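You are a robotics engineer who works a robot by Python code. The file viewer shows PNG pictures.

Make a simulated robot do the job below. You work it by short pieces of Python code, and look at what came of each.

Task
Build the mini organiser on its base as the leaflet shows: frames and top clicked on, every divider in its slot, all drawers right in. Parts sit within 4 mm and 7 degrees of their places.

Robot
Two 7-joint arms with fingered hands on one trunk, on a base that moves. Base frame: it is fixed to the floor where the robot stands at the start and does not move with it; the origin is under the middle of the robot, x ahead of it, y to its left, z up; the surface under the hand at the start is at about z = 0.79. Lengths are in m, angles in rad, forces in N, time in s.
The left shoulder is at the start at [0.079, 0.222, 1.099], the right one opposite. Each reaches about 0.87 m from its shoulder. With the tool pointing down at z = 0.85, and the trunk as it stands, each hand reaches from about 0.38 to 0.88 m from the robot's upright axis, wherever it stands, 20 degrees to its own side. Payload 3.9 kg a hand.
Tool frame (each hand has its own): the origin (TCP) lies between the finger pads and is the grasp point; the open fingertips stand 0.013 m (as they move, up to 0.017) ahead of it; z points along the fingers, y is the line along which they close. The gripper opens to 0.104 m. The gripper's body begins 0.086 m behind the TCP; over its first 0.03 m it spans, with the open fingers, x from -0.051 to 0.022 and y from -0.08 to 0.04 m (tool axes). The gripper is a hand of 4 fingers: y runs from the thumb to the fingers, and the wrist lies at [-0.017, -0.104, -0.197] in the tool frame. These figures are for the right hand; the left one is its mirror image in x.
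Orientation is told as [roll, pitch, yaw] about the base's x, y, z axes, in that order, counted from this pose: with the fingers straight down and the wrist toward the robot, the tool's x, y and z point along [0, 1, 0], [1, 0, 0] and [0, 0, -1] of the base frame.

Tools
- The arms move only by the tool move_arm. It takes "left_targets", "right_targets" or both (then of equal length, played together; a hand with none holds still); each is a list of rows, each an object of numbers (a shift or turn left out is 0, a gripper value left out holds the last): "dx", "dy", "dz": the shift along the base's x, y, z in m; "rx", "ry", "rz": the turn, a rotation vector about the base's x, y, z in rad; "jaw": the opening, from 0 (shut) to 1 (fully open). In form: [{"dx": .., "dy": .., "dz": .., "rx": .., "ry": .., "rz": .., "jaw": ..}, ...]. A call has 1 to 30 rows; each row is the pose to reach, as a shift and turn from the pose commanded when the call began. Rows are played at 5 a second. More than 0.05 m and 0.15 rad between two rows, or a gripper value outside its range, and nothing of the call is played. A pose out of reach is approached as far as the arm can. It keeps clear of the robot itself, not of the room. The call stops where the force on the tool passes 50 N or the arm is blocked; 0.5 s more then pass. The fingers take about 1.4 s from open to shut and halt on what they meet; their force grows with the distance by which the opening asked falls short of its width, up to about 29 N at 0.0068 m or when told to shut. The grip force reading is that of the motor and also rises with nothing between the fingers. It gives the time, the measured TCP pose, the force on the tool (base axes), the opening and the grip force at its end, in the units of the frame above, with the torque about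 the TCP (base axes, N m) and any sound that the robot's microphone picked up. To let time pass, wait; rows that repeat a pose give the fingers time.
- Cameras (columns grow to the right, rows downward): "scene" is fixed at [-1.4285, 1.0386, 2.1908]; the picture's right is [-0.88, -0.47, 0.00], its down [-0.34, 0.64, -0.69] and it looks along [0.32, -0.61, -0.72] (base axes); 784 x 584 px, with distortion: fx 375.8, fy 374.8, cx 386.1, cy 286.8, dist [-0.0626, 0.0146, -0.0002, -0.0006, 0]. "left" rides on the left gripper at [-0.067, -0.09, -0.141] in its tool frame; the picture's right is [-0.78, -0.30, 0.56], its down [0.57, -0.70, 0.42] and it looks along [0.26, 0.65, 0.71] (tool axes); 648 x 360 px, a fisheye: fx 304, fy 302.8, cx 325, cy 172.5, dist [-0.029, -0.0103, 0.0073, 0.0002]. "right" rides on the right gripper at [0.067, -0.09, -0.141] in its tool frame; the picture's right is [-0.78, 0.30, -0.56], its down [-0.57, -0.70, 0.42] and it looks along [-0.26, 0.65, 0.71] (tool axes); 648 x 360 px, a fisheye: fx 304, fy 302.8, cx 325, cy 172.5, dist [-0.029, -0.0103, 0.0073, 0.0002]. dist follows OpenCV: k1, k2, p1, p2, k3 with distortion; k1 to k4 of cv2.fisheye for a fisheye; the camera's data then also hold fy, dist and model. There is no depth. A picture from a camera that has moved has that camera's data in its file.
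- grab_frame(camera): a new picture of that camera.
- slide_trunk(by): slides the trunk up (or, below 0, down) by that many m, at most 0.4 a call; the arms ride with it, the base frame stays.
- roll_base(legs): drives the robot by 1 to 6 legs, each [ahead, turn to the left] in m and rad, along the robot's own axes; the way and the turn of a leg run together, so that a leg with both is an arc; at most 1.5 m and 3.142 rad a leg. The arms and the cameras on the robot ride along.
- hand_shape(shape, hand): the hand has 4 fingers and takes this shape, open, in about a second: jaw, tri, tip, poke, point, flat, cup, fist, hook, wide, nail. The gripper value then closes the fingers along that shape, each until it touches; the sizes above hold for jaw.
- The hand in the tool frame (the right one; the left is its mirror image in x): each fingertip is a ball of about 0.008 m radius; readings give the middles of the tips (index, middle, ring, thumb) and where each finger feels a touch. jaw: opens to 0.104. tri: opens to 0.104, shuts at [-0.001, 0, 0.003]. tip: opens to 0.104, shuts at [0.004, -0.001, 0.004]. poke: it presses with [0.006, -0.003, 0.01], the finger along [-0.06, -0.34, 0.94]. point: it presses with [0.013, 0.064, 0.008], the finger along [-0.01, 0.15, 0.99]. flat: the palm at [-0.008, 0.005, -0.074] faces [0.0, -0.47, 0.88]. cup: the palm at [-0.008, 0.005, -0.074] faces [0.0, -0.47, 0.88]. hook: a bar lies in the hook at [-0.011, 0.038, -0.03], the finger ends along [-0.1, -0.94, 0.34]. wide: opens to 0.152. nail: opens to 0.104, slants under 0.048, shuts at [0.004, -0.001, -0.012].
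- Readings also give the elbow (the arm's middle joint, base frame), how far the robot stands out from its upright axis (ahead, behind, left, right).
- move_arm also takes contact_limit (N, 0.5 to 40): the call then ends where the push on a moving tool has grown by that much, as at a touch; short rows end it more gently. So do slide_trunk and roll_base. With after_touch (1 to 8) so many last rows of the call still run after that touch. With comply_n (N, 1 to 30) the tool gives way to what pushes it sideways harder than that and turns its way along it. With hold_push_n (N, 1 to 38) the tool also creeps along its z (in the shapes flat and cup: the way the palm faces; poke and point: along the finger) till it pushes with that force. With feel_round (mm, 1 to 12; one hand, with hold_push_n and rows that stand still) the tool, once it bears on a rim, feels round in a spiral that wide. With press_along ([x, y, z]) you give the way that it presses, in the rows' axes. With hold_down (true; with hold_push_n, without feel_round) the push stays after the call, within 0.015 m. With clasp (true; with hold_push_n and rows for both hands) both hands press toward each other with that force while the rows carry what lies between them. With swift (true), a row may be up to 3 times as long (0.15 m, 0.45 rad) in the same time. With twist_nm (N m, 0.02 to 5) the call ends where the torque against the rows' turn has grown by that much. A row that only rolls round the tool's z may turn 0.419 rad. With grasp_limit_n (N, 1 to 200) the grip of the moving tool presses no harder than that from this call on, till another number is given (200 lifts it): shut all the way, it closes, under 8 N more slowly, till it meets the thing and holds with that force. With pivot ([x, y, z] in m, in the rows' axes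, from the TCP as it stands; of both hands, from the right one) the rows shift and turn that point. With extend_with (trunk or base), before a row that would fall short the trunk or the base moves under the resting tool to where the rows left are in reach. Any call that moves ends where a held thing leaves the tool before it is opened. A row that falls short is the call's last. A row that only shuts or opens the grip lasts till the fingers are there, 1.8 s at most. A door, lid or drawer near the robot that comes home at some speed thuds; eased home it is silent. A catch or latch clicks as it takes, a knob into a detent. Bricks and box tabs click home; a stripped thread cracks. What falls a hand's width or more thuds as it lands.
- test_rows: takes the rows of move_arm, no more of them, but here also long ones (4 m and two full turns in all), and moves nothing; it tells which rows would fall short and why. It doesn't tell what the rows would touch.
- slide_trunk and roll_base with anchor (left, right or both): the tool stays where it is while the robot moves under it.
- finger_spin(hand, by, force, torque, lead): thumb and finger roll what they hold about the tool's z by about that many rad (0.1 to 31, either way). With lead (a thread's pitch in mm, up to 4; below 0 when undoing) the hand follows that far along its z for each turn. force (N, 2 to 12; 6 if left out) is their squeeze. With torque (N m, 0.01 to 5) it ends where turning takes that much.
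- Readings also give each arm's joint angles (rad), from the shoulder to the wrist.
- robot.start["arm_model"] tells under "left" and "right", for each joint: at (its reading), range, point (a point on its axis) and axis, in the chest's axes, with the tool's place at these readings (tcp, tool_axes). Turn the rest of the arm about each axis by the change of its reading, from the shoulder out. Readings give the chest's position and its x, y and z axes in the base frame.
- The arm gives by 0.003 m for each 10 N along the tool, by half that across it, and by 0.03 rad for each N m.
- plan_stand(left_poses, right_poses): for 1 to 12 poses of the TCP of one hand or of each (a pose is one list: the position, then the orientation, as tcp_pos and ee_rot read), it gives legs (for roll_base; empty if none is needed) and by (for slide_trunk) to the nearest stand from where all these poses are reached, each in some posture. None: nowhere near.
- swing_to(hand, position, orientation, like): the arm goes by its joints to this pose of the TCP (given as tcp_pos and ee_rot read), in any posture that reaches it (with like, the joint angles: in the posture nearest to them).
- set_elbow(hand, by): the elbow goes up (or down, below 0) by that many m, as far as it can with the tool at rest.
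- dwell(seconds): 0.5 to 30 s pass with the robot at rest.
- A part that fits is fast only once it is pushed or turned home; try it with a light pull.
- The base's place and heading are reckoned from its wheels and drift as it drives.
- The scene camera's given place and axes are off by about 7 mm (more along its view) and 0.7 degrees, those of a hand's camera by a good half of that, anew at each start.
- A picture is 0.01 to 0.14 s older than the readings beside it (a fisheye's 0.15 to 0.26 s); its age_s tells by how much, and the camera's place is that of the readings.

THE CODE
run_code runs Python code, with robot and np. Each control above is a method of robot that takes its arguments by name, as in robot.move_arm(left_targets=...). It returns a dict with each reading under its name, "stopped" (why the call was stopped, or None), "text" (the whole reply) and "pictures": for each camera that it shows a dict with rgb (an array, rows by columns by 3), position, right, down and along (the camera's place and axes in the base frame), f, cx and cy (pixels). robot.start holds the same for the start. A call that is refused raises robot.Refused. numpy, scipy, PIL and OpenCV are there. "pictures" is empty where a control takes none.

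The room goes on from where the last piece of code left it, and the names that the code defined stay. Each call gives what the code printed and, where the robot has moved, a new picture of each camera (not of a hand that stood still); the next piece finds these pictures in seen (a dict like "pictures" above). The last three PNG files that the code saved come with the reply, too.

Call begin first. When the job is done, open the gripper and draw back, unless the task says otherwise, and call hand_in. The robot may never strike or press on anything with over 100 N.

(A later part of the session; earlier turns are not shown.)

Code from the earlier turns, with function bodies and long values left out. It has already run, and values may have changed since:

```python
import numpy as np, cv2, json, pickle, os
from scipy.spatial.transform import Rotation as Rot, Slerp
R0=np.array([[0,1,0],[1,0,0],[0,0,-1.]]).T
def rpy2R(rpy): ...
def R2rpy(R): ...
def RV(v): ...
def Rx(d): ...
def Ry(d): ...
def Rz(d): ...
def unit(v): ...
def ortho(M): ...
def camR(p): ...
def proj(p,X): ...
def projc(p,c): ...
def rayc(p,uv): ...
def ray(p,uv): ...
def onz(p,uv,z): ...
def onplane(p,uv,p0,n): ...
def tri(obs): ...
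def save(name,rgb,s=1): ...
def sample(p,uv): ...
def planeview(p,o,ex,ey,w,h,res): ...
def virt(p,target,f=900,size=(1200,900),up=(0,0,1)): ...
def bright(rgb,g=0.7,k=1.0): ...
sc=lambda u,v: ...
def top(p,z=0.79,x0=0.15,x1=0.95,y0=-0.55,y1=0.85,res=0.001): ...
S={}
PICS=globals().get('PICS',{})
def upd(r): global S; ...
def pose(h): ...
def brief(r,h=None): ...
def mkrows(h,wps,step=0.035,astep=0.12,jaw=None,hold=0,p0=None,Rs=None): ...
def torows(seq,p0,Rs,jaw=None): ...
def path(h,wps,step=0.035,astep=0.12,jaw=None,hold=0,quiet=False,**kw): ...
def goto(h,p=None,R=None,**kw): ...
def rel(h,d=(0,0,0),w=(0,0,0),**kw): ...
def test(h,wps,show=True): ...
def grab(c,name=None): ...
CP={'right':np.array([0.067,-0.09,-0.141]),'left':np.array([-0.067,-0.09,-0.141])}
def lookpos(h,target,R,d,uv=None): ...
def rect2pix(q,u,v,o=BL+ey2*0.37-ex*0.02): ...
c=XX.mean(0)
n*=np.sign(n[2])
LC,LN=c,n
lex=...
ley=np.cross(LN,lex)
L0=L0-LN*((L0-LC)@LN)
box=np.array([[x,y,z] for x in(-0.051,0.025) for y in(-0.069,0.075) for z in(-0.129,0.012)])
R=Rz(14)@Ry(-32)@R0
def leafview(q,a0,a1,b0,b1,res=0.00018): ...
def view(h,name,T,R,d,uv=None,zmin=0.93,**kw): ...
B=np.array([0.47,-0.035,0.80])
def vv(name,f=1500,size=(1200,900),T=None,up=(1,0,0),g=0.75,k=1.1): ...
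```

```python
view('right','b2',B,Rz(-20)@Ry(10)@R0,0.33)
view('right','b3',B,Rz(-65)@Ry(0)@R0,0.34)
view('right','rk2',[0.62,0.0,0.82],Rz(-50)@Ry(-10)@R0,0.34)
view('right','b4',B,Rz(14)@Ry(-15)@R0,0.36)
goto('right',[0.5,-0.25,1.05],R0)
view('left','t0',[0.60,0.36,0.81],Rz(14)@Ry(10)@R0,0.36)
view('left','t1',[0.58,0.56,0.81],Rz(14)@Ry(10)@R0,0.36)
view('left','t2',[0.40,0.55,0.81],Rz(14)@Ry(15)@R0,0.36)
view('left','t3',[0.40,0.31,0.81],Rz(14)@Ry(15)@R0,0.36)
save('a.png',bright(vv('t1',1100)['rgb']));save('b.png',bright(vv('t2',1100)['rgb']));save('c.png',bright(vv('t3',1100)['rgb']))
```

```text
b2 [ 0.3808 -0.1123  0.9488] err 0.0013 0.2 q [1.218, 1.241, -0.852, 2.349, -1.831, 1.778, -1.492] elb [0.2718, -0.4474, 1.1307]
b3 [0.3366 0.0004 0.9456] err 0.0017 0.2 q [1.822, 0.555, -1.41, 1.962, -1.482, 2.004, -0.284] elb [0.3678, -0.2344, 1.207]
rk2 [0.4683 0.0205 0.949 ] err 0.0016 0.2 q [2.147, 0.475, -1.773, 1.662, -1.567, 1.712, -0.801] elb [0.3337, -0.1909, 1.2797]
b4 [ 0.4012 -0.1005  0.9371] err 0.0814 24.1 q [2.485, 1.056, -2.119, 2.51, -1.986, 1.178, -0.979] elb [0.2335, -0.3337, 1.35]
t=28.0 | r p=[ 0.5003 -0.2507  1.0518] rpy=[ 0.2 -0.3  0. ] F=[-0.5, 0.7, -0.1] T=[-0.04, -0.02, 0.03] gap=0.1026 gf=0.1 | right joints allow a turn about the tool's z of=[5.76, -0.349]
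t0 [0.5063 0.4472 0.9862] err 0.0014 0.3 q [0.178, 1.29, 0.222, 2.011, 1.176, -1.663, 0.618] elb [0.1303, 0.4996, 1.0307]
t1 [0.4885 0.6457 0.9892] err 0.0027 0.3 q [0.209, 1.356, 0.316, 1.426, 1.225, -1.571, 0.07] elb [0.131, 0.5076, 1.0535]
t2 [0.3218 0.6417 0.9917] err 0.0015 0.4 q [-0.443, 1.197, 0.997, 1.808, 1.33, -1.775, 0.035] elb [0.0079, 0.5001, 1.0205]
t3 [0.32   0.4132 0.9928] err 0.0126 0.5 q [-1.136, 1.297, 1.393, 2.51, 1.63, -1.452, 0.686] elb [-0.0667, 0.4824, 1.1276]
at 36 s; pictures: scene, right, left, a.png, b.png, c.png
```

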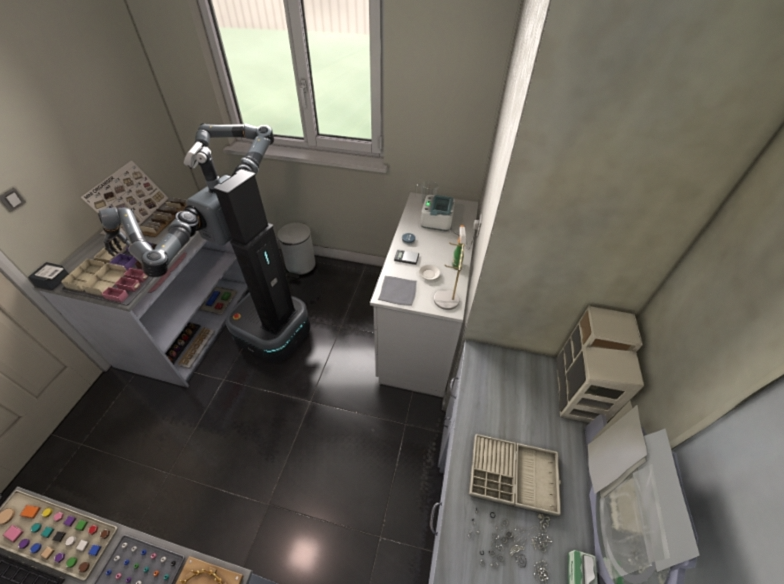

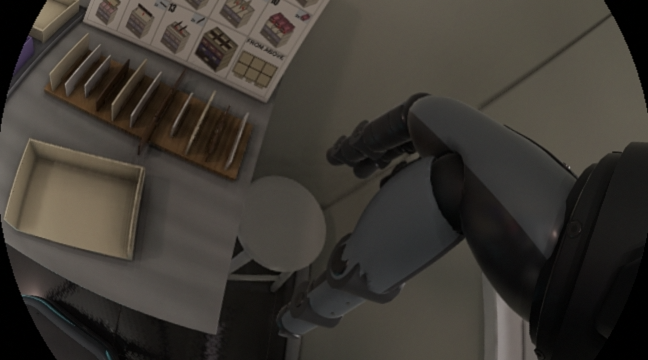

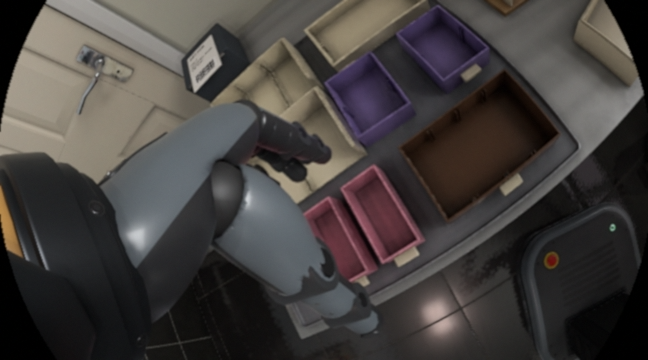

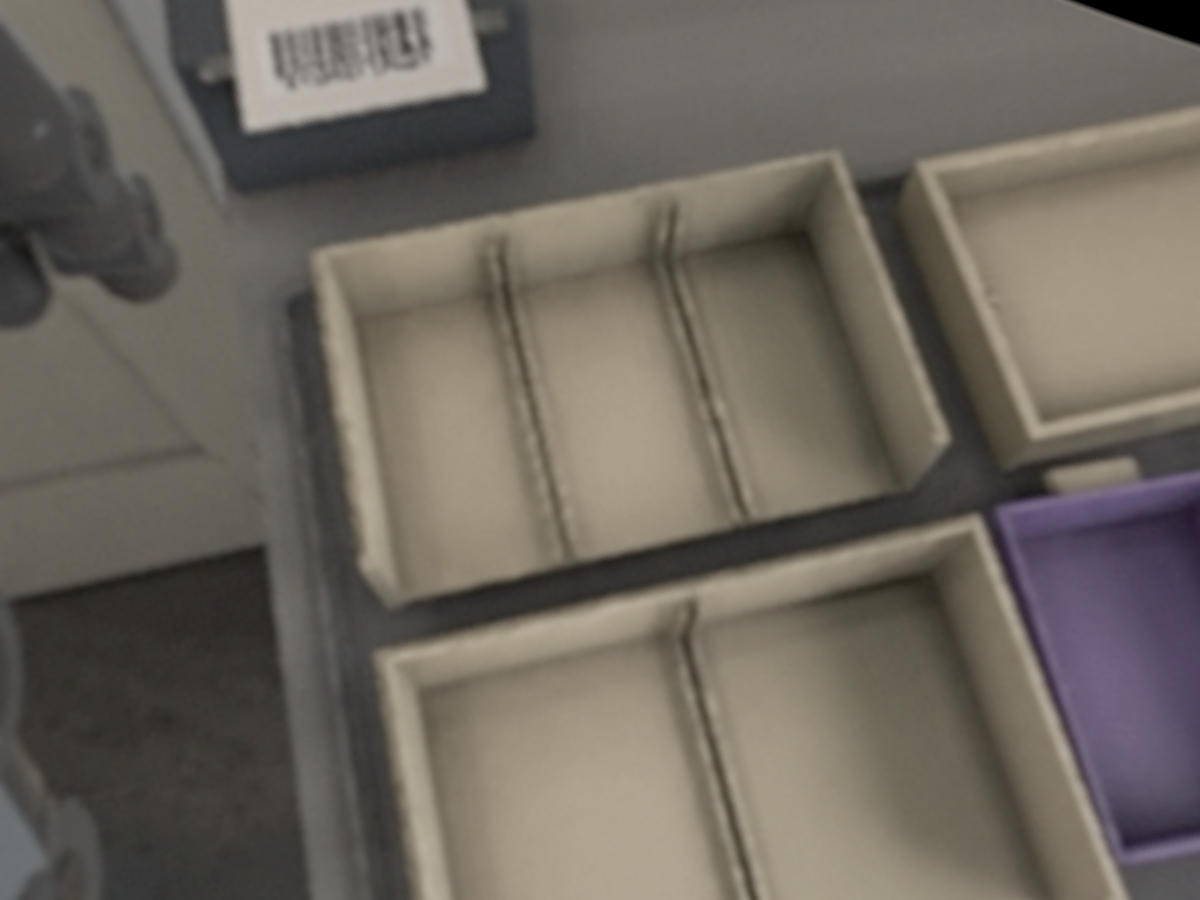

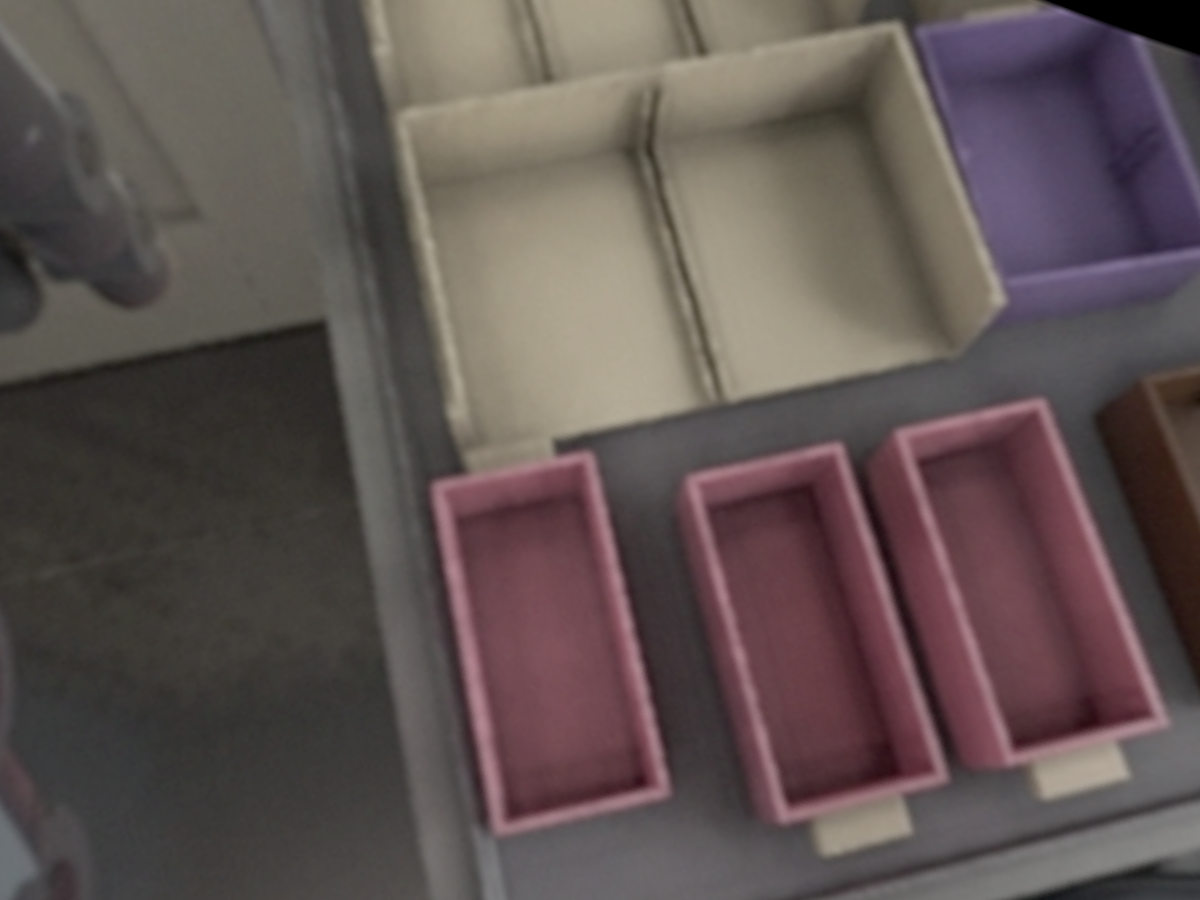

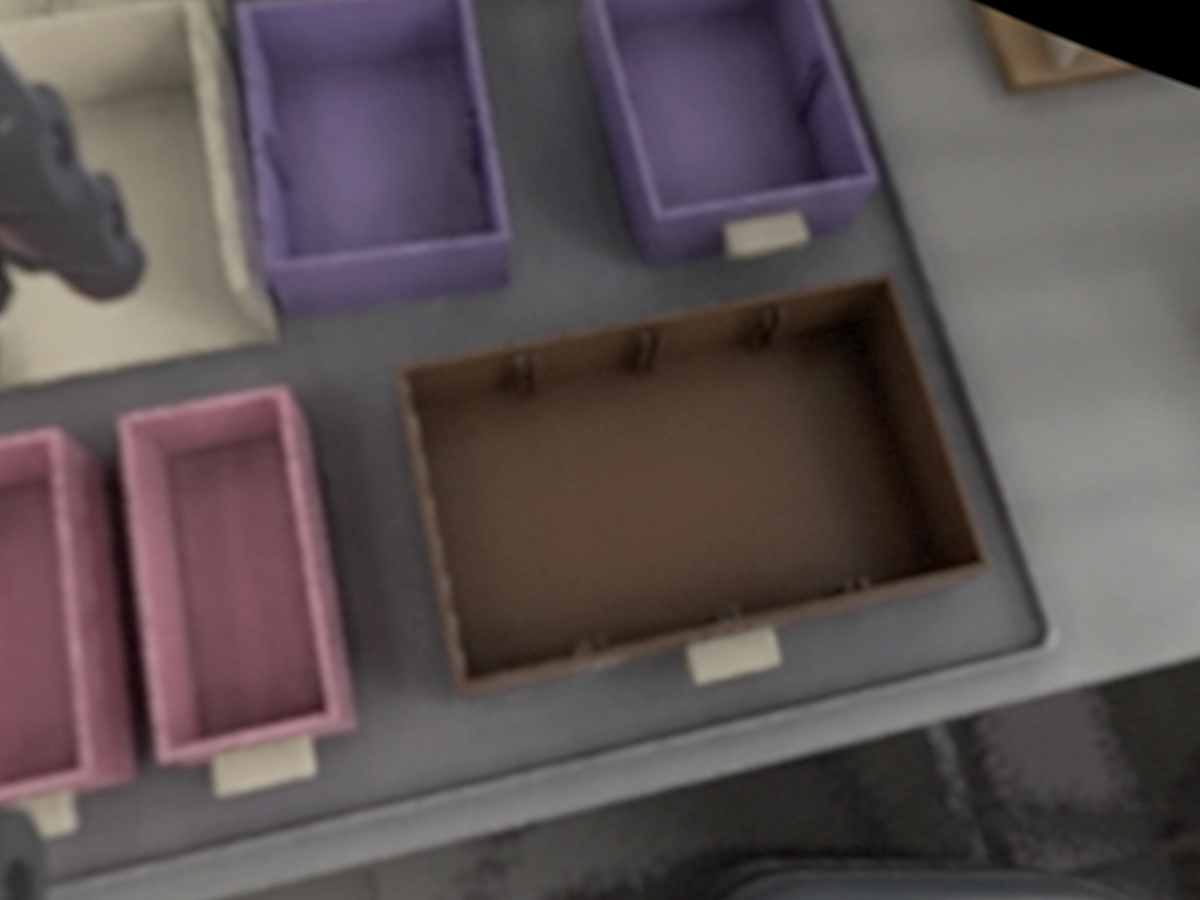

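```python
lib = r'''
AM=robot.start['arm_model']
def fk_chest(h,q,full=False):
    m=AM[h]; R=np.eye(3); t=np.zeros(3); pts=[]; axs=[]
    for i in range(7):
        a=np.array(m['axis'][i]); a=a/np.linalg.norm(a); p=np.array(m['point'][i])
        pts.append(R@p+t); axs.append(R@a)
        th=q[i]-m['at'][i]; K=np.array([[0,-a[2],a[1]],[a[2],0,-a[0]],[-a[1],a[0],0]])
        Ri=np.eye(3)+np.sin(th)*K+(1-np.cos(th))*K@K
        t=R@(p-Ri@p)+t; R=R@Ri
    P=R@np.array(m['tcp'])+t; Q=R@ortho(np.array(m['tool_axes']).T)
    return (P,Q,np.array(pts),np.array(axs)) if full else (P,Q)
def chest():
    return np.array(S['chest position']), ortho(np.array(S['chest axes']).T)
def ik(h,p,R,q0,ch=None,iters=150):
    cp,cR=ch if ch is not None else chest()
    p=cR.T@(np.array(p)-cp); R=cR.T@R
    rg=np.array(AM[h]['range']); q=np.array(q0,float)
    for it in range(iters):
        P,Q,pts,axs=fk_chest(h,q,True)
        e=np.r_[p-P,0.3*Rot.from_matrix(R@Q.T).as_rotvec()]
        J=np.r_[np.cross(axs,P-pts).T,0.3*axs.T]
        Ji=J.T@np.linalg.inv(J@J.T+1e-4*np.eye(6))
        g=np.exp(-(q-rg[:,0])/0.2)-np.exp(-(rg[:,1]-q)/0.2)
        dq=Ji@e+((np.eye(7)-Ji@J)@g*0.25 if it<iters-15 else 0)
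        n=np.abs(dq).max()
        if n>0.3: dq*=0.3/n
        q=np.clip(q+dq,rg[:,0],rg[:,1])
    P,Q,pts,axs=fk_chest(h,q,True)
    err=np.linalg.norm(np.r_[p-P,0.3*Rot.from_matrix(R@Q.T).as_rotvec()])
    mg=np.minimum(q-rg[:,0],rg[:,1]-q)
    return q,err,mg.min(),cR@pts[3]+cp
'''
open('lib3.py','w').write(lib); exec(lib)
for h in('left','right'):
    cp,cR=chest(); P_,Q_=fk_chest(h,S[h+'_joint angles']); print(cR@P_+cp-pose(h)[0],Rot.from_matrix(cR@Q_@pose(h)[1].T).as_rotvec())
qR1=[1.04,1.339,-0.845,1.688,-1.766,1.084,-2.0]; qR2=[0.6,1.3,-0.3,1.7,1.3,-1.3,-0.5]
qL1=[0.428,1.342,0.227,2.0,1.335,-1.717,0.665]; qL2=[1.0,1.3,-0.8,1.7,-1.8,1.3,-2]
import time; t=time.time()
for dz in(0,0.15):
  ch=(np.array([0,0,1.096+dz]),np.eye(3))
  for yaw in(-76,-30,24,60,104,114,150,204):
    o=[]
    for h,qs in(('right',(qR1,qR2)),('left',(qL1,qL2))):
      for q0 in qs:
        best=None
        for q7 in(-2,0,2):
          q0=list(q0[:6])+[q7]
          q,e,m,el=ik(h,[0.47,-0.03,0.86],Rz(yaw)@R0,q0,ch,60)
          if e<1e-3 and(best is None or m>best[0]): best=(m,q)
        o.append('%s %s'%(h[0],'--' if best is None else '%.2f %s'%(best[0],np.round(best[1],1))))
    print(dz,yaw,' | '.join(o))
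print(time.time()-t)
```

```text
[ 0.0016 -0.001   0.0015] [ 0.0004 -0.0001 -0.0009]
[ 0.0007 -0.0015  0.    ] [ 0.0007 -0.0018 -0.0001]
0 -76 r 0.44 [ 2.   0.5 -2.   1.6 -1.4  1.6 -0.5] | r 0.10 [ 2.3  0.4 -2.1  2.   2.  -1.3  2.9] | l 0.38 [ 0.7  0.7 -0.8  2.1  1.1 -1.3 -0. ] | l 0.26 [ 0.8  0.6 -0.7  1.8 -1.9  1.3  2.7]
0 -30 r 0.51 [ 1.8  0.8 -1.7  1.9 -1.9  1.5 -1. ] | r 0.22 [ 1.6  0.8 -1.7  2.3  1.  -1.6  2.4] | l 0.27 [ 0.7  0.6 -0.9  2.2  0.5 -1.5  0.9] | l 0.51 [ 1.4  0.9 -1.3  2.  -2.1  1.1 -2.2]
0 24 r 0.40 [ 1.3  1.1 -1.3  2.1 -2.1  1.1 -2.1] | r 0.18 [ 0.5  0.7 -0.8  2.3  0.4 -1.6  0.8] | l 0.34 [ 1.7  0.7 -1.7  2.2  1.1 -1.6  2.3] | l 0.53 [ 1.8  0.6 -1.6  1.8 -1.9  1.5 -1.1]
0 60 r 0.21 [ 0.4  0.4 -0.3  2.  -2.2  1.6  2.8] | r 0.23 [ 0.6  0.8 -0.7  2.3  1.  -1.3  0.2] | l 0.18 [ 2.1  0.4 -1.9  1.9  1.7 -1.5  2.8] | l 0.46 [ 2.   0.4 -1.9  1.5 -1.5  1.5 -0.7]
0 104 r 0.79 [ 1.   0.9 -1.   1.6 -1.3  1.2  2.1] | r 0.50 [ 0.8  0.8 -0.7  2.   1.7 -1.4 -0.7] | l 0.05 [ 2.4  0.  -2.2  1.5  2.6 -1.4  2.9] | l 0.33 [ 2.   0.2 -2.   1.2 -1.   1.7 -0.3]
0 114 r 0.71 [ 1.1  0.9 -1.1  1.6 -1.2  1.3  1.9] | r 0.58 [ 0.9  0.8 -0.8  1.9  1.8 -1.4 -0.9] | l 0.13 [ 1.9  0.3 -1.7  1.5  2.1 -1.8 -2.9] | l 0.30 [ 2.   0.2 -2.1  1.2 -0.9  1.7 -0.2]
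0 150 r 0.47 [ 1.3  0.8 -1.4  1.3 -1.   1.5  1.3] | r 0.46 [ 1.3  0.8 -1.2  1.7  2.1 -1.5 -1.5] | l 0.27 [ 1.8  0.3 -1.7  1.3  2.3 -1.7 -2.4] | l 0.27 [ 1.8  0.3 -2.   1.  -0.7  1.7  0.3]
0 204 r 0.31 [ 1.8  0.5 -2.   1.2 -0.8  1.7  0.4] | r 0.31 [ 1.8  0.5 -1.7  1.5  2.3 -1.7 -2.4] | l 0.45 [ 1.4  0.6 -1.2  1.5  2.1 -1.6 -1.5] | l 0.44 [ 1.4  0.6 -1.4  1.2 -0.9  1.6  1.2]
0.15 -76 r 0.45 [ 1.6  0.4 -1.9  1.4 -1.7  1.6 -0.4] | r 0.06 [ 1.2  0.4 -1.6  1.8  1.  -1.9  2.9] | l 0.60 [ 0.5  0.5 -0.9  1.9  0.9 -1.1 -0.3] | l 0.47 [ 0.6  0.6 -0.8  1.6 -2.   1.   2.5]
0.15 -30 r 0.59 [ 1.5  0.6 -1.8  1.8 -2.2  1.4 -0.9] | r 0.32 [ 0.1  0.  -0.8  1.8 -0.5 -1.7  1.3] | l 0.54 [ 0.3  0.4 -1.   2.   0.1 -1.2  0.6] | l 0.42 [ 1.3  0.8 -1.6  1.8 -2.4  0.9 -2. ]
0.15 24 r 0.37 [ 1.2  0.9 -1.5  2.  -2.5  0.9 -2. ] | r 0.45 [ 0.2  0.5 -0.8  2.1  0.1 -1.3  0.6] | l 0.34 [ 1.1  0.5 -1.6  1.9  0.5 -1.7  2.2] | l 0.61 [ 1.5  0.4 -1.8  1.7 -2.2  1.4 -1. ]
0.15 60 r 0.35 [ 0.3  0.5 -0.5  1.8 -2.2  1.2  2.6] | r 0.46 [ 0.3  0.6 -0.8  2.1  0.7 -1.1 -0.1] | l 0.20 [ 1.3  0.3 -1.7  1.7  1.  -1.8  2.8] | l 0.46 [ 1.6  0.2 -1.8  1.3 -1.8  1.5 -0.6]
0.15 104 r 0.95 [ 0.8  0.8 -1.1  1.4 -1.4  1.1  1.9] | r 0.69 [ 0.6  0.7 -0.8  1.8  1.4 -1.2 -0.9] | l 0.02 [ 1.5  0.1 -1.8  1.4  1.7 -1.7 -3. ] | l 0.35 [ 1.6  0.1 -1.9  1.  -1.4  1.7 -0.2]
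0.15 114 r 0.85 [ 0.9  0.7 -1.1  1.4 -1.3  1.2  1.7] | r 0.75 [ 0.7  0.7 -0.9  1.8  1.6 -1.3 -1.1] | l 0.12 [ 1.5  0.1 -1.8  1.3  1.8 -1.7 -2.9] | l 0.33 [ 1.6  0.1 -1.9  0.9 -1.3  1.7 -0.1]
0.15 150 r 0.56 [ 1.1  0.6 -1.4  1.1 -1.2  1.4  1.1] | r 0.53 [ 1.   0.6 -1.2  1.5  1.8 -1.5 -1.6] | l 0.35 [ 1.5  0.2 -1.7  1.1  2.  -1.7 -2.5] | l 0.30 [ 1.4  0.1 -1.8  0.7 -1.1  1.7  0.3]
0.15 204 r 0.36 [ 1.4  0.3 -1.8  0.9 -1.1  1.6  0.4] | r 0.40 [ 1.4  0.4 -1.7  1.3  2.  -1.6 -2.4] | l 0.51 [ 1.1  0.4 -1.2  1.3  1.9 -1.5 -1.7] | l 0.51 [ 1.1  0.4 -1.4  0.9 -1.2  1.5  1.1]
9.569410562515259
at 36 s; pictures: none, as the robot has not moved
```

```python
goto('left',[0.45,0.40,1.05],R0)
r=upd(robot.slide_trunk(by=0.15)); brief(r); print(S['chest position'])
q,e,m,el=ik('right',[0.5,-0.2,1.12],Rz(60)@R0,[0.3,0.6,-0.8,2.1,0.7,-1.1,-0.1]); print(q,e,m,el)
r=upd(robot.swing_to(hand='right',position=[0.5,-0.2,1.12],orientation=[0,0,np.radians(60)],like=q.tolist())); brief(r,'right'); print(S['right_joint angles'],S['right_elbow'],S['chest position'])
```

```text
t=37.1 | l p=[0.4521 0.3998 1.0492] rpy=[-0.1  0.1 -0.2] F=[-0.6, -0.2, 0.3] T=[0.01, 0.01, 0.0] gap=0.1037 gf=0.1 | left joints allow a turn about the tool's z of=[2.793, -2.618]
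t=39.4 | l p=[0.4544 0.3983 1.199 ] rpy=[-0.2 -0.1 -0.1] F=[0.5, -0.2, 1.0] T=[0.01, 0.01, 0.01] gap=0.1037 gf=0.1 | r p=[ 0.4992 -0.2497  1.2007] rpy=[ 0.2 -0.3  0. ] F=[0.6, -0.1, 0.9] T=[-0.03, 0.01, 0.01] gap=0.1026 gf=0.1
[0.0004, -0.0002, 1.2456]
[ 0.5665  1.367  -0.2632  2.1962  1.7346 -1.2369 -0.1689] 2.0053877756485117e-16 0.31708403338863755 [ 0.184  -0.4926  1.2192]
t=44.3 | r p=[ 0.5011 -0.1995  1.1205] rpy=[ 0.1  0.1 60.1] F=[0.1, -0.2, -0.5] T=[0.0, 0.02, -0.03] gap=0.1026 gf=0.1
[0.567, 1.374, -0.269, 2.196, 1.738, -1.23, -0.171] [0.1831, -0.4906, 1.2225] [-0.0007, 0.0015, 1.2469]
at 44 s; pictures: scene, right, left
```

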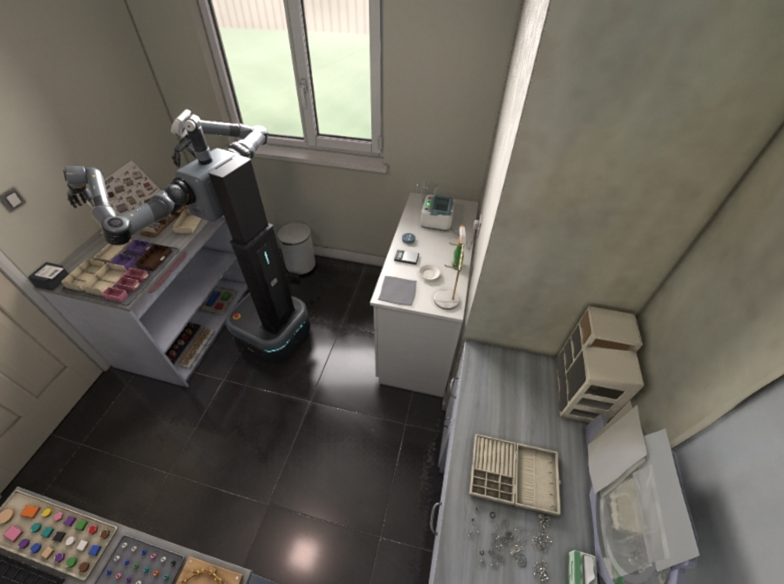

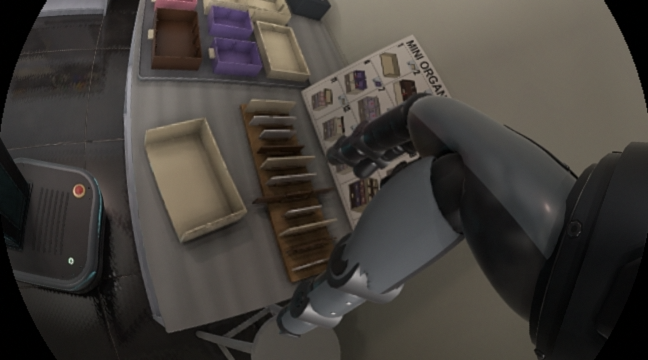

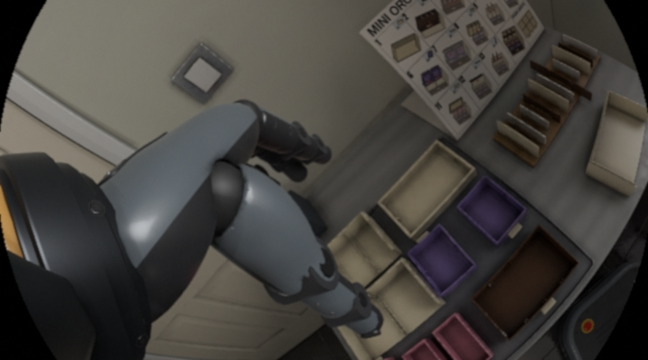

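```python
lib=r'''
def handpts(h):
    s=1 if h=='right' else -1
    b=[[x*s,y,z] for x in(-0.051,0.025) for y in(-0.069,0.075) for z in(-0.129,0.012)]
    b+=[[s*0.067+dx,-0.09+dy,-0.141+dz] for dx in(-.03,.03) for dy in(-.03,.03) for dz in(-.03,.03)]
    b+=[[-s*0.017+dx,-0.104+dy,-0.197+dz] for dx in(-.05,.05) for dy in(-.05,.05) for dz in(-.05,.05)]
    return np.array(b)
def clear(h,p,R):
    W=np.array(p)+handpts(h)@R.T
    d=(W-LC)@LN; a=(W-L0)@lex; b=(W-L0)@ley
    out=np.hypot(np.maximum(0,np.maximum(-a,a-0.42)),np.maximum(0,b-0.31))
    dl=np.where(out>0,np.hypot(out,np.maximum(d,0)),d)
    return dl.min(),W[:,2].min()
def reach(h,wps,show=False):
    p0,Rs=pose(h); seq=[(np.array(p,float),R) for p,R in wps]
    r=robot.test_rows(**{h+'_targets':torows(seq,p0,Rs)})
    ok=r['text'].startswith('every row is in reach')
    if show or not ok: print(r['text'].split('fingertips at')[0])
    return ok
def settle(s=0.6): return upd(robot.dwell(seconds=s))
def view(h,name,T,R,d,uv=None,zmin=0.93,p=None,**kw):
    if p is None: p=lookpos(h,T,R,d,uv)
    cl=[clear(h,a,b) for a,b in mkrows(h,[(p,R)])]
    if min(c[0] for c in cl)<0.03 or cl[-1][1]<zmin-0.03: print(name,'no clearance',cl[-1],min(c[0] for c in cl)); return None
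    if not reach(h,[(p,R)]): print(name,'skipped'); return None
    r=goto(h,p,R,hold=2,quiet=True,**kw); settle(0.8)
    pp,RR=pose(h); print(name,pp,'err',round(np.linalg.norm(pp-p),4),round(np.degrees(Rot.from_matrix(RR@R.T).magnitude()),1),'q',np.round(S[h+'_joint angles'],1))
    q=grab(h,name); q['target']=np.array(T); return q
'''
open('lib4.py','w').write(lib); exec(lib)
T=L0+lex*0.21+ley*0.12
cands=[(60,-20,35),(90,-10,45),(40,-10,15),(14,5,0),(14,-40,0),(-20,-20,-10),(-40,-10,-30)]
for yaw,pit,rol in cands:
    R=Rz(14)@Ry(pit-10 if abs(yaw-14)>40 else pit)@Rz(-14)@Rz(yaw)@R0
    R=Rz(14)@Ry(pit-abs(rol)*0.8)@Rz(yaw-14)@R0
    p=lookpos('right',T,R,0.36,(200,180))
    q,e,m,el=ik('right',p,R,S['right_joint angles'],iters=60)
    cam=p+R@CP['right']
    print(yaw,pit,p,np.round(clear('right',p,R),3),round(e,4),round(m,2),np.round(q,1),'incid',round(np.degrees(np.arccos(unit(cam-T)@LN))))
```

```text
60 -20 [ 0.7277 -0.1006  1.0388] [0.137 0.982] 0.0 0.83 [ 0.6  0.8 -0.7  1.7  0.9 -0.3 -0.5] incid 22
90 -10 [ 0.7647 -0.0705  1.0832] [0.123 1.045] 0.0 1.11 [ 1.   0.7 -0.7  1.4  1.5 -0.8 -1.3] incid 30
40 -10 [ 0.7575 -0.0896  1.0663] [0.089 1.028] 0.0 1.03 [ 1.   0.7 -0.8  1.5  0.9 -0.8  0.1] incid 22
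14 5 [ 0.7856 -0.0576  1.0963] [0.065 1.078] 0.0 0.74 [ 1.5  0.4 -1.   0.8  1.2 -1.2  0.4] incid 40
14 -40 [ 0.6761 -0.0849  1.0004] [0.154 0.947] 0.0 0.76 [ 0.3  0.4 -0.6  1.8 -0.3 -0.6  0.9] incid 6
-20 -20 [ 0.6535 -0.032   1.0176] [0.157 0.967] 0.0 0.62 [ 0.7  0.4 -0.9  1.8 -0.2 -1.4  1.6] incid 15
-40 -10 [0.6314 0.0033 0.9962] [0.17 0.94] 0.0 0.46 [ 0.6  0.2 -0.9  1.6 -0.5 -1.6  1.9] incid 22
at 44 s; pictures: none, as the robot has not moved
```

```python
for i,(yaw,pit,az,d) in enumerate([(90,-42,0,0.36),(110,-38,-20,0.36),(60,-25,15,0.36),(40,-20,0,0.34),(14,5,0,0.36),(14,-20,-35,0.34),(-20,-28,0,0.34),(-40,-34,10,0.36)]):
    R=Rz(14+az)@Ry(pit)@Rz(yaw-14)@R0
    view('right','cr%d'%i,T,R,d,(200,180))
view('right','b5',B,Rz(24)@Ry(10)@R0,0.32)
view('right','b6',B,Rz(70)@R0,0.33)
view('right','b7',B,Rz(114)@R0,0.33)
view('right','rk3',[0.62,0.03,0.82],Rz(104)@R0,0.33)
view('right','rk4',[0.66,-0.12,0.82],Rz(104)@R0,0.33)
def sheet(names,cols=3,s=1,g=0.75):
    ims=[bright(PICS[n]['rgb'],g) for n in names if n in PICS]
    while len(ims)%cols: ims.append(ims[0]*0)
    return np.vstack([np.hstack(ims[i:i+cols]) for i in range(0,len(ims),cols)])
save('a.png',sheet(['cr%d'%i for i in range(8)]+['b6','b7','rk3','rk4']),0.8)
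```

```text
cr0 [ 0.7751 -0.0681  1.089 ] err 0.0016 0.4 q [ 1.1  0.6 -0.6  1.3  1.5 -0.9 -1.3]
cr1 [ 0.7808 -0.0233  1.108 ] err 0.0034 0.5 q [ 1.3  0.5 -0.8  1.2  1.3 -1.  -1. ]
right hand would fall short: row 1 (row 1: the arm is stretched; short by 0.009 m and 0.052 rad; no clear posture reaches the last pose from here; it does with the base 0.1 m ahead and 0.0 to the left; it does with the tool turned by [-0.105, -0.489, -0.157] rad about the base axes; with extend_with the robot looks for a place from which the rows are in reach)
right 
cr2 skipped
cr3 [ 0.7722 -0.0794  1.058 ] err 0.0035 0.3 q [ 1.   0.6 -0.7  1.4  0.9 -0.8 -0. ]
cr4 [ 0.7871 -0.0565  1.0951] err 0.0022 0.5 q [ 1.4  0.3 -0.7  0.7  0.9 -1.2  0.4]
cr5 [0.6829 0.0031 1.0397] err 0.0008 0.2 q [ 1.   0.3 -1.   1.5  0.  -1.6  1.5]
cr6 [ 0.6698 -0.0331  1.0066] err 0.0011 0.5 q [ 0.8  0.5 -1.   1.7 -0.1 -1.3  1.7]
cr7 [ 0.6404 -0.0282  0.9962] err 0.0012 0.3 q [ 0.6  0.5 -1.   1.8 -0.3 -1.4  1.9]
b5 [ 0.4626 -0.1501  0.9398] err 0.0012 0.1 q [ 0.5  1.2 -0.9  2.4  0.8 -1.2  0.8]
b6 [ 0.5377 -0.1491  0.9375] err 0.001 0.3 q [ 0.7  1.1 -0.8  2.   1.5 -0.9 -0.4]
b7 [ 0.5978 -0.0692  0.938 ] err 0.0006 0.3 q [ 1.1  0.6 -0.9  1.2  1.8 -1.4 -1.3]
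right hand would fall short: row 1 (row 1: the arm is stretched; short by 0.076 m and 0.105 rad; no clear posture reaches the last pose from here; it does with the base 0.2 m ahead and 0.0 to the left; with extend_with the robot looks for a place from which the rows are in reach)
right 
rk3 skipped
right hand would fall short: row 1 (row 1: the arm is stretched; short by 0.126 m and 0.105 rad; no clear posture reaches the last pose from here; it does with the base 0.2 m ahead and 0.0 to the left; with extend_with the robot looks for a place from which the rows are in reach)
right 
rk4 skipped
at 73 s; pictures: scene, right, a.png
```

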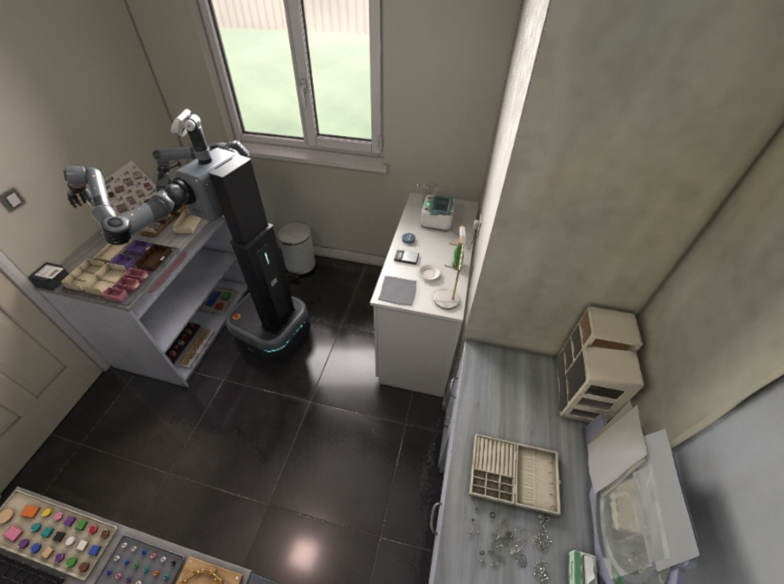

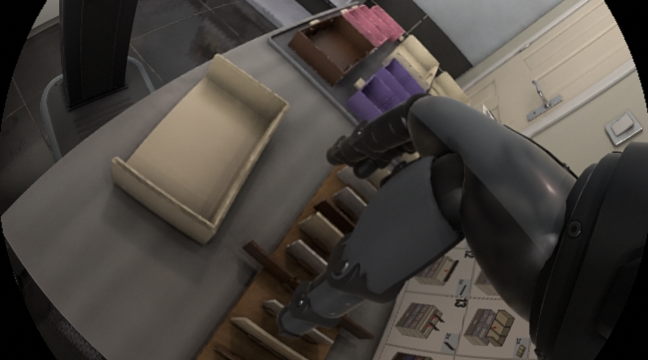

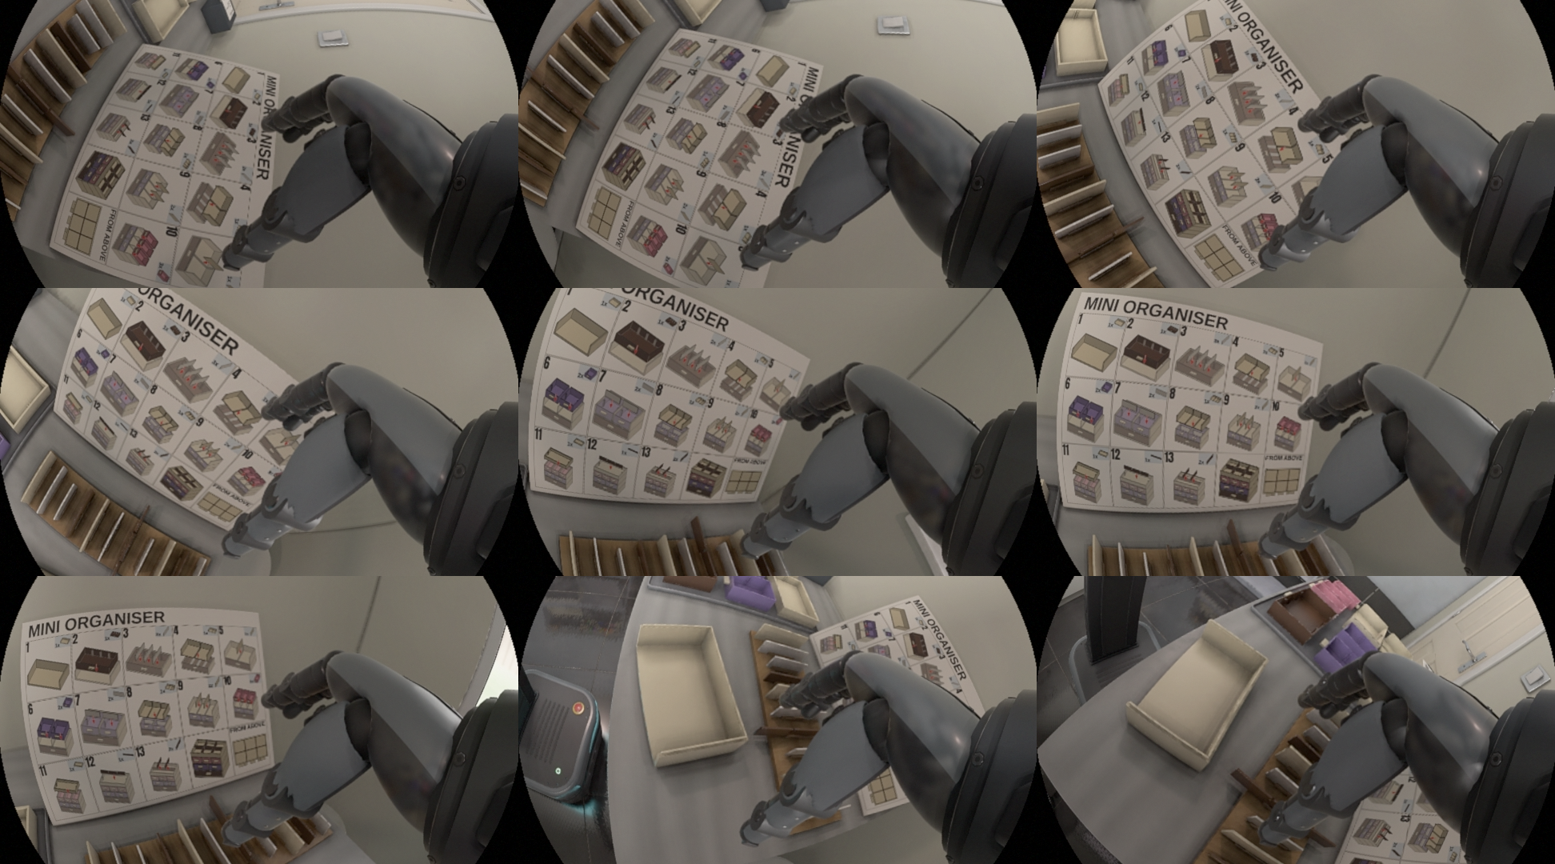

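```python
goto('right',[0.48,-0.38,1.08],Rz(60)@R0)
goto('left',[0.58,0.30,1.12],Rz(0)@Ry(-10)@R0); print(S['left_joint angles'])
for i,(yaw,pit,az,d) in enumerate([(14,-15,0,0.35),(14,5,-10,0.37),(14,-20,-30,0.35),(-20,-22,0,0.35),(-50,-30,0,0.36),(-70,-38,10,0.36),(40,-22,-15,0.35),(60,-30,-25,0.35)]):
    R=Rz(14+az)@Ry(pit)@Rz(yaw-14)@R0
    view('left','cl%d'%i,T+lex*-0.04,R,d,(450,180))
save('a.png',sheet(['cl%d'%i for i in range(8)]),0.8)
```

```text
t=76.0 | r p=[ 0.4815 -0.3799  1.0805] rpy=[-0.2 -0.1 60.2] F=[0.4, -1.0, 0.4] T=[-0.02, 0.03, 0.02] gap=0.1026 gf=0.0 | right joints allow a turn about the tool's z of=[0.873, -2.618]
t=77.7 | l p=[0.5797 0.2998 1.1204] rpy=[ 0.  -9.5 -0.1] F=[-0.8, -0.1, 1.1] T=[0.03, -0.02, -0.04] gap=0.1037 gf=0.1 | left joints allow a turn about the tool's z of=[0.349, -1.396]
[-0.843, 2.122, 0.733, 2.14, 1.065, -0.663, 1.201]
left hand would fall short: row 1 (row 1: joint 1, 2 at its end (1 is at the shoulder); short by 0.079 m and 0.105 rad; another posture of the arm reaches the last pose; with extend_with the robot looks for a place from which the rows are in reach)
left 
cl0 skipped
left hand would fall short: row 1 (row 1: joint 1, 2 at its end (1 is at the shoulder); short by 0.103 m and 0.122 rad; another posture of the arm reaches the last pose; with extend_with the robot looks for a place from which the rows are in reach)
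left 
cl1 skipped
left hand would fall short: row 1 (row 1: joint 1, 2 at its end (1 is at the shoulder); short by 0.051 m and 0.087 rad; another posture of the arm reaches the last pose; with extend_with the robot looks for a place from which the rows are in reach)
left 
cl2 skipped
left hand would fall short: row 1 (row 1: joint 1, 2 at its end (1 is at the shoulder); short by 0.057 m and 0.122 rad; another posture of the arm reaches the last pose; with extend_with the robot looks for a place from which the rows are in reach)
left 
cl3 skipped
left hand would fall short: row 1 (row 1: joint 1, 2 at its end (1 is at the shoulder); short by 0.065 m and 0.297 rad; another posture of the arm reaches the last pose; with extend_with the robot looks for a place from which the rows are in reach)
left 
cl4 skipped
left hand would fall short: row 1 (row 1: joint 1, 2 at its end (1 is at the shoulder); short by 0.081 m and 0.419 rad; another posture of the arm reaches the last pose; with extend_with the robot looks for a place from which the rows are in reach)
left 
cl5 skipped
left hand would fall short: row 1 (row 1: joint 1, 2 at its end (1 is at the shoulder); short by 0.078 m and 0.192 rad; another posture of the arm reaches the last pose; with extend_with the robot looks for a place from which the rows are in reach)
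left 
cl6 skipped
left hand would fall short: row 1 (row 1: joint 1, 2 at its end (1 is at the shoulder); short by 0.086 m and 0.262 rad; another posture of the arm reaches the last pose; with extend_with the robot looks for a place from which the rows are in reach)
left 
cl7 skipped
Traceback (most recent call last):
  File "code14", line 7, in <module>
    save('a.png',sheet(['cl%d'%i for i in range(8)]),0.8)
                 ~~~~~^^^^^^^^^^^^^^^^^^^^^^^^^^^^^^
  File "code13", line 13, in sheet
    return np.vstack([np.hstack(ims[i:i+cols]) for i in range(0,len(ims),cols)])
           ~~~~~~~~~^^^^^^^^^^^^^^^^^^^^^^^^^^^^^^^^^^^^^^^^^^^^^^^^^^^^^^^^^^^^
ValueError: need at least one array to concatenate
at 78 s; pictures: scene, right, left
```

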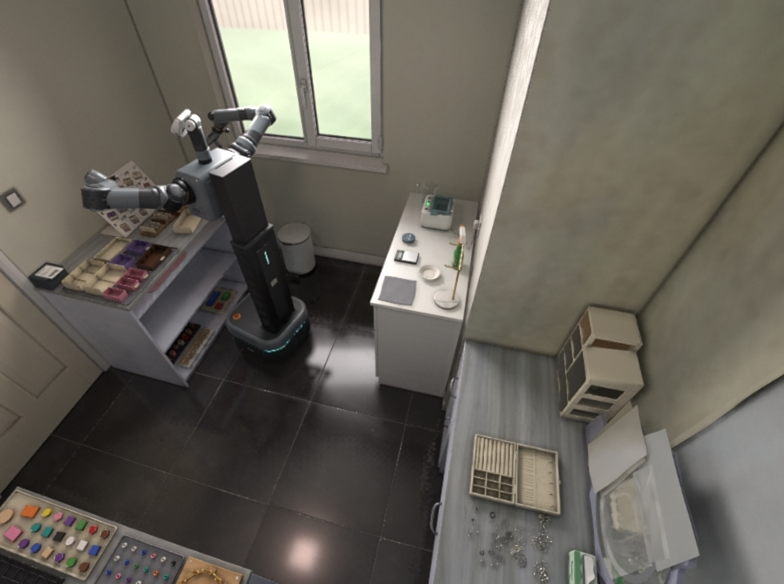

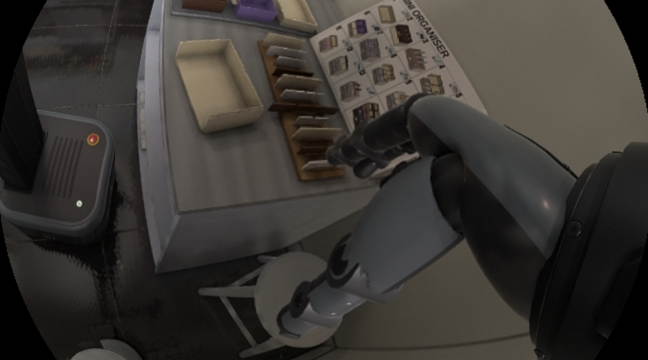

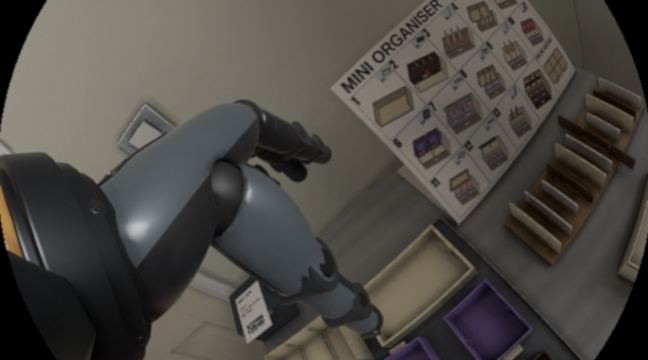

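```python
def swing(h,p,R,q0):
    q,e,m,el=ik(h,p,R,q0); print('plan',np.round(q,2),round(e,4),round(m,2),el)
    assert e<2e-3
    r=upd(robot.swing_to(hand=h,position=list(map(float,p)),orientation=R2rpy(R).tolist(),like=q.tolist())); brief(r,h); print(S[h+'_joint angles']); return r
swing('left',[0.58,0.28,1.12],Ry(-10)@R0,[0.6,0.6,-0.8,2.0,0.5,-1.2,0.6])
for i,(yaw,pit,az,d) in enumerate([(14,-15,0,0.35),(14,5,-10,0.37),(14,-20,-30,0.35),(-20,-22,0,0.35),(-50,-30,0,0.36),(-70,-38,10,0.36),(40,-22,-15,0.35),(60,-30,-25,0.35)]):
    R=Rz(14+az)@Ry(pit)@Rz(yaw-14)@R0
    view('left','cl%d'%i,T+lex*-0.04,R,d,(450,180))
save('a.png',sheet(['cl%d'%i for i in range(8)]),0.8)
```

```text
plan [ 0.39  1.21 -0.24  2.22  0.8  -1.32  0.83] 0.0 0.29 [0.1753 0.4817 1.1626]
t=80.4 | l p=[0.5803 0.2801 1.1198] rpy=[ -0.1 -10.    0.1] F=[0.3, -0.1, 0.4] T=[0.01, 0.01, 0.02] gap=0.1037 gf=0.0
[0.396, 1.196, -0.239, 2.222, 0.794, -1.326, 0.831]
cl0 [0.6834 0.1355 1.0587] err 0.0014 0.4 q [ 0.8  0.7 -0.8  1.8  0.2 -1.5  1.2]
cl1 [0.7446 0.1619 1.1032] err 0.0025 0.3 q [ 1.2  0.6 -0.7  1.3  0.8 -1.5  0.7]
cl2 [0.7145 0.197  1.0483] err 0.0027 0.2 q [ 0.7  0.9 -0.6  1.7  0.6 -0.9  0.6]
cl3 [0.715  0.1696 1.0659] err 0.0006 0.3 q [ 0.8  0.8 -0.7  1.8  0.5 -1.   0.5]
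cl4 [0.7416 0.1703 1.0878] err 0.0034 0.2 q [ 0.9  0.9 -0.8  1.7  0.9 -0.8 -0.2]
cl5 [0.7336 0.1348 1.1019] err 0.0023 0.3 q [ 1.   0.9 -0.9  1.7  0.8 -0.9 -0.2]
cl6 [0.6557 0.1303 1.031 ] err 0.0016 0.3 q [ 0.6  0.5 -0.7  1.8 -0.1 -1.5  1.3]
cl7 [0.6361 0.1218 1.0048] err 0.002 0.4 q [ 0.4  0.4 -0.7  1.9 -0.4 -1.4  1.6]
at 100 s; pictures: scene, left, a.png
```

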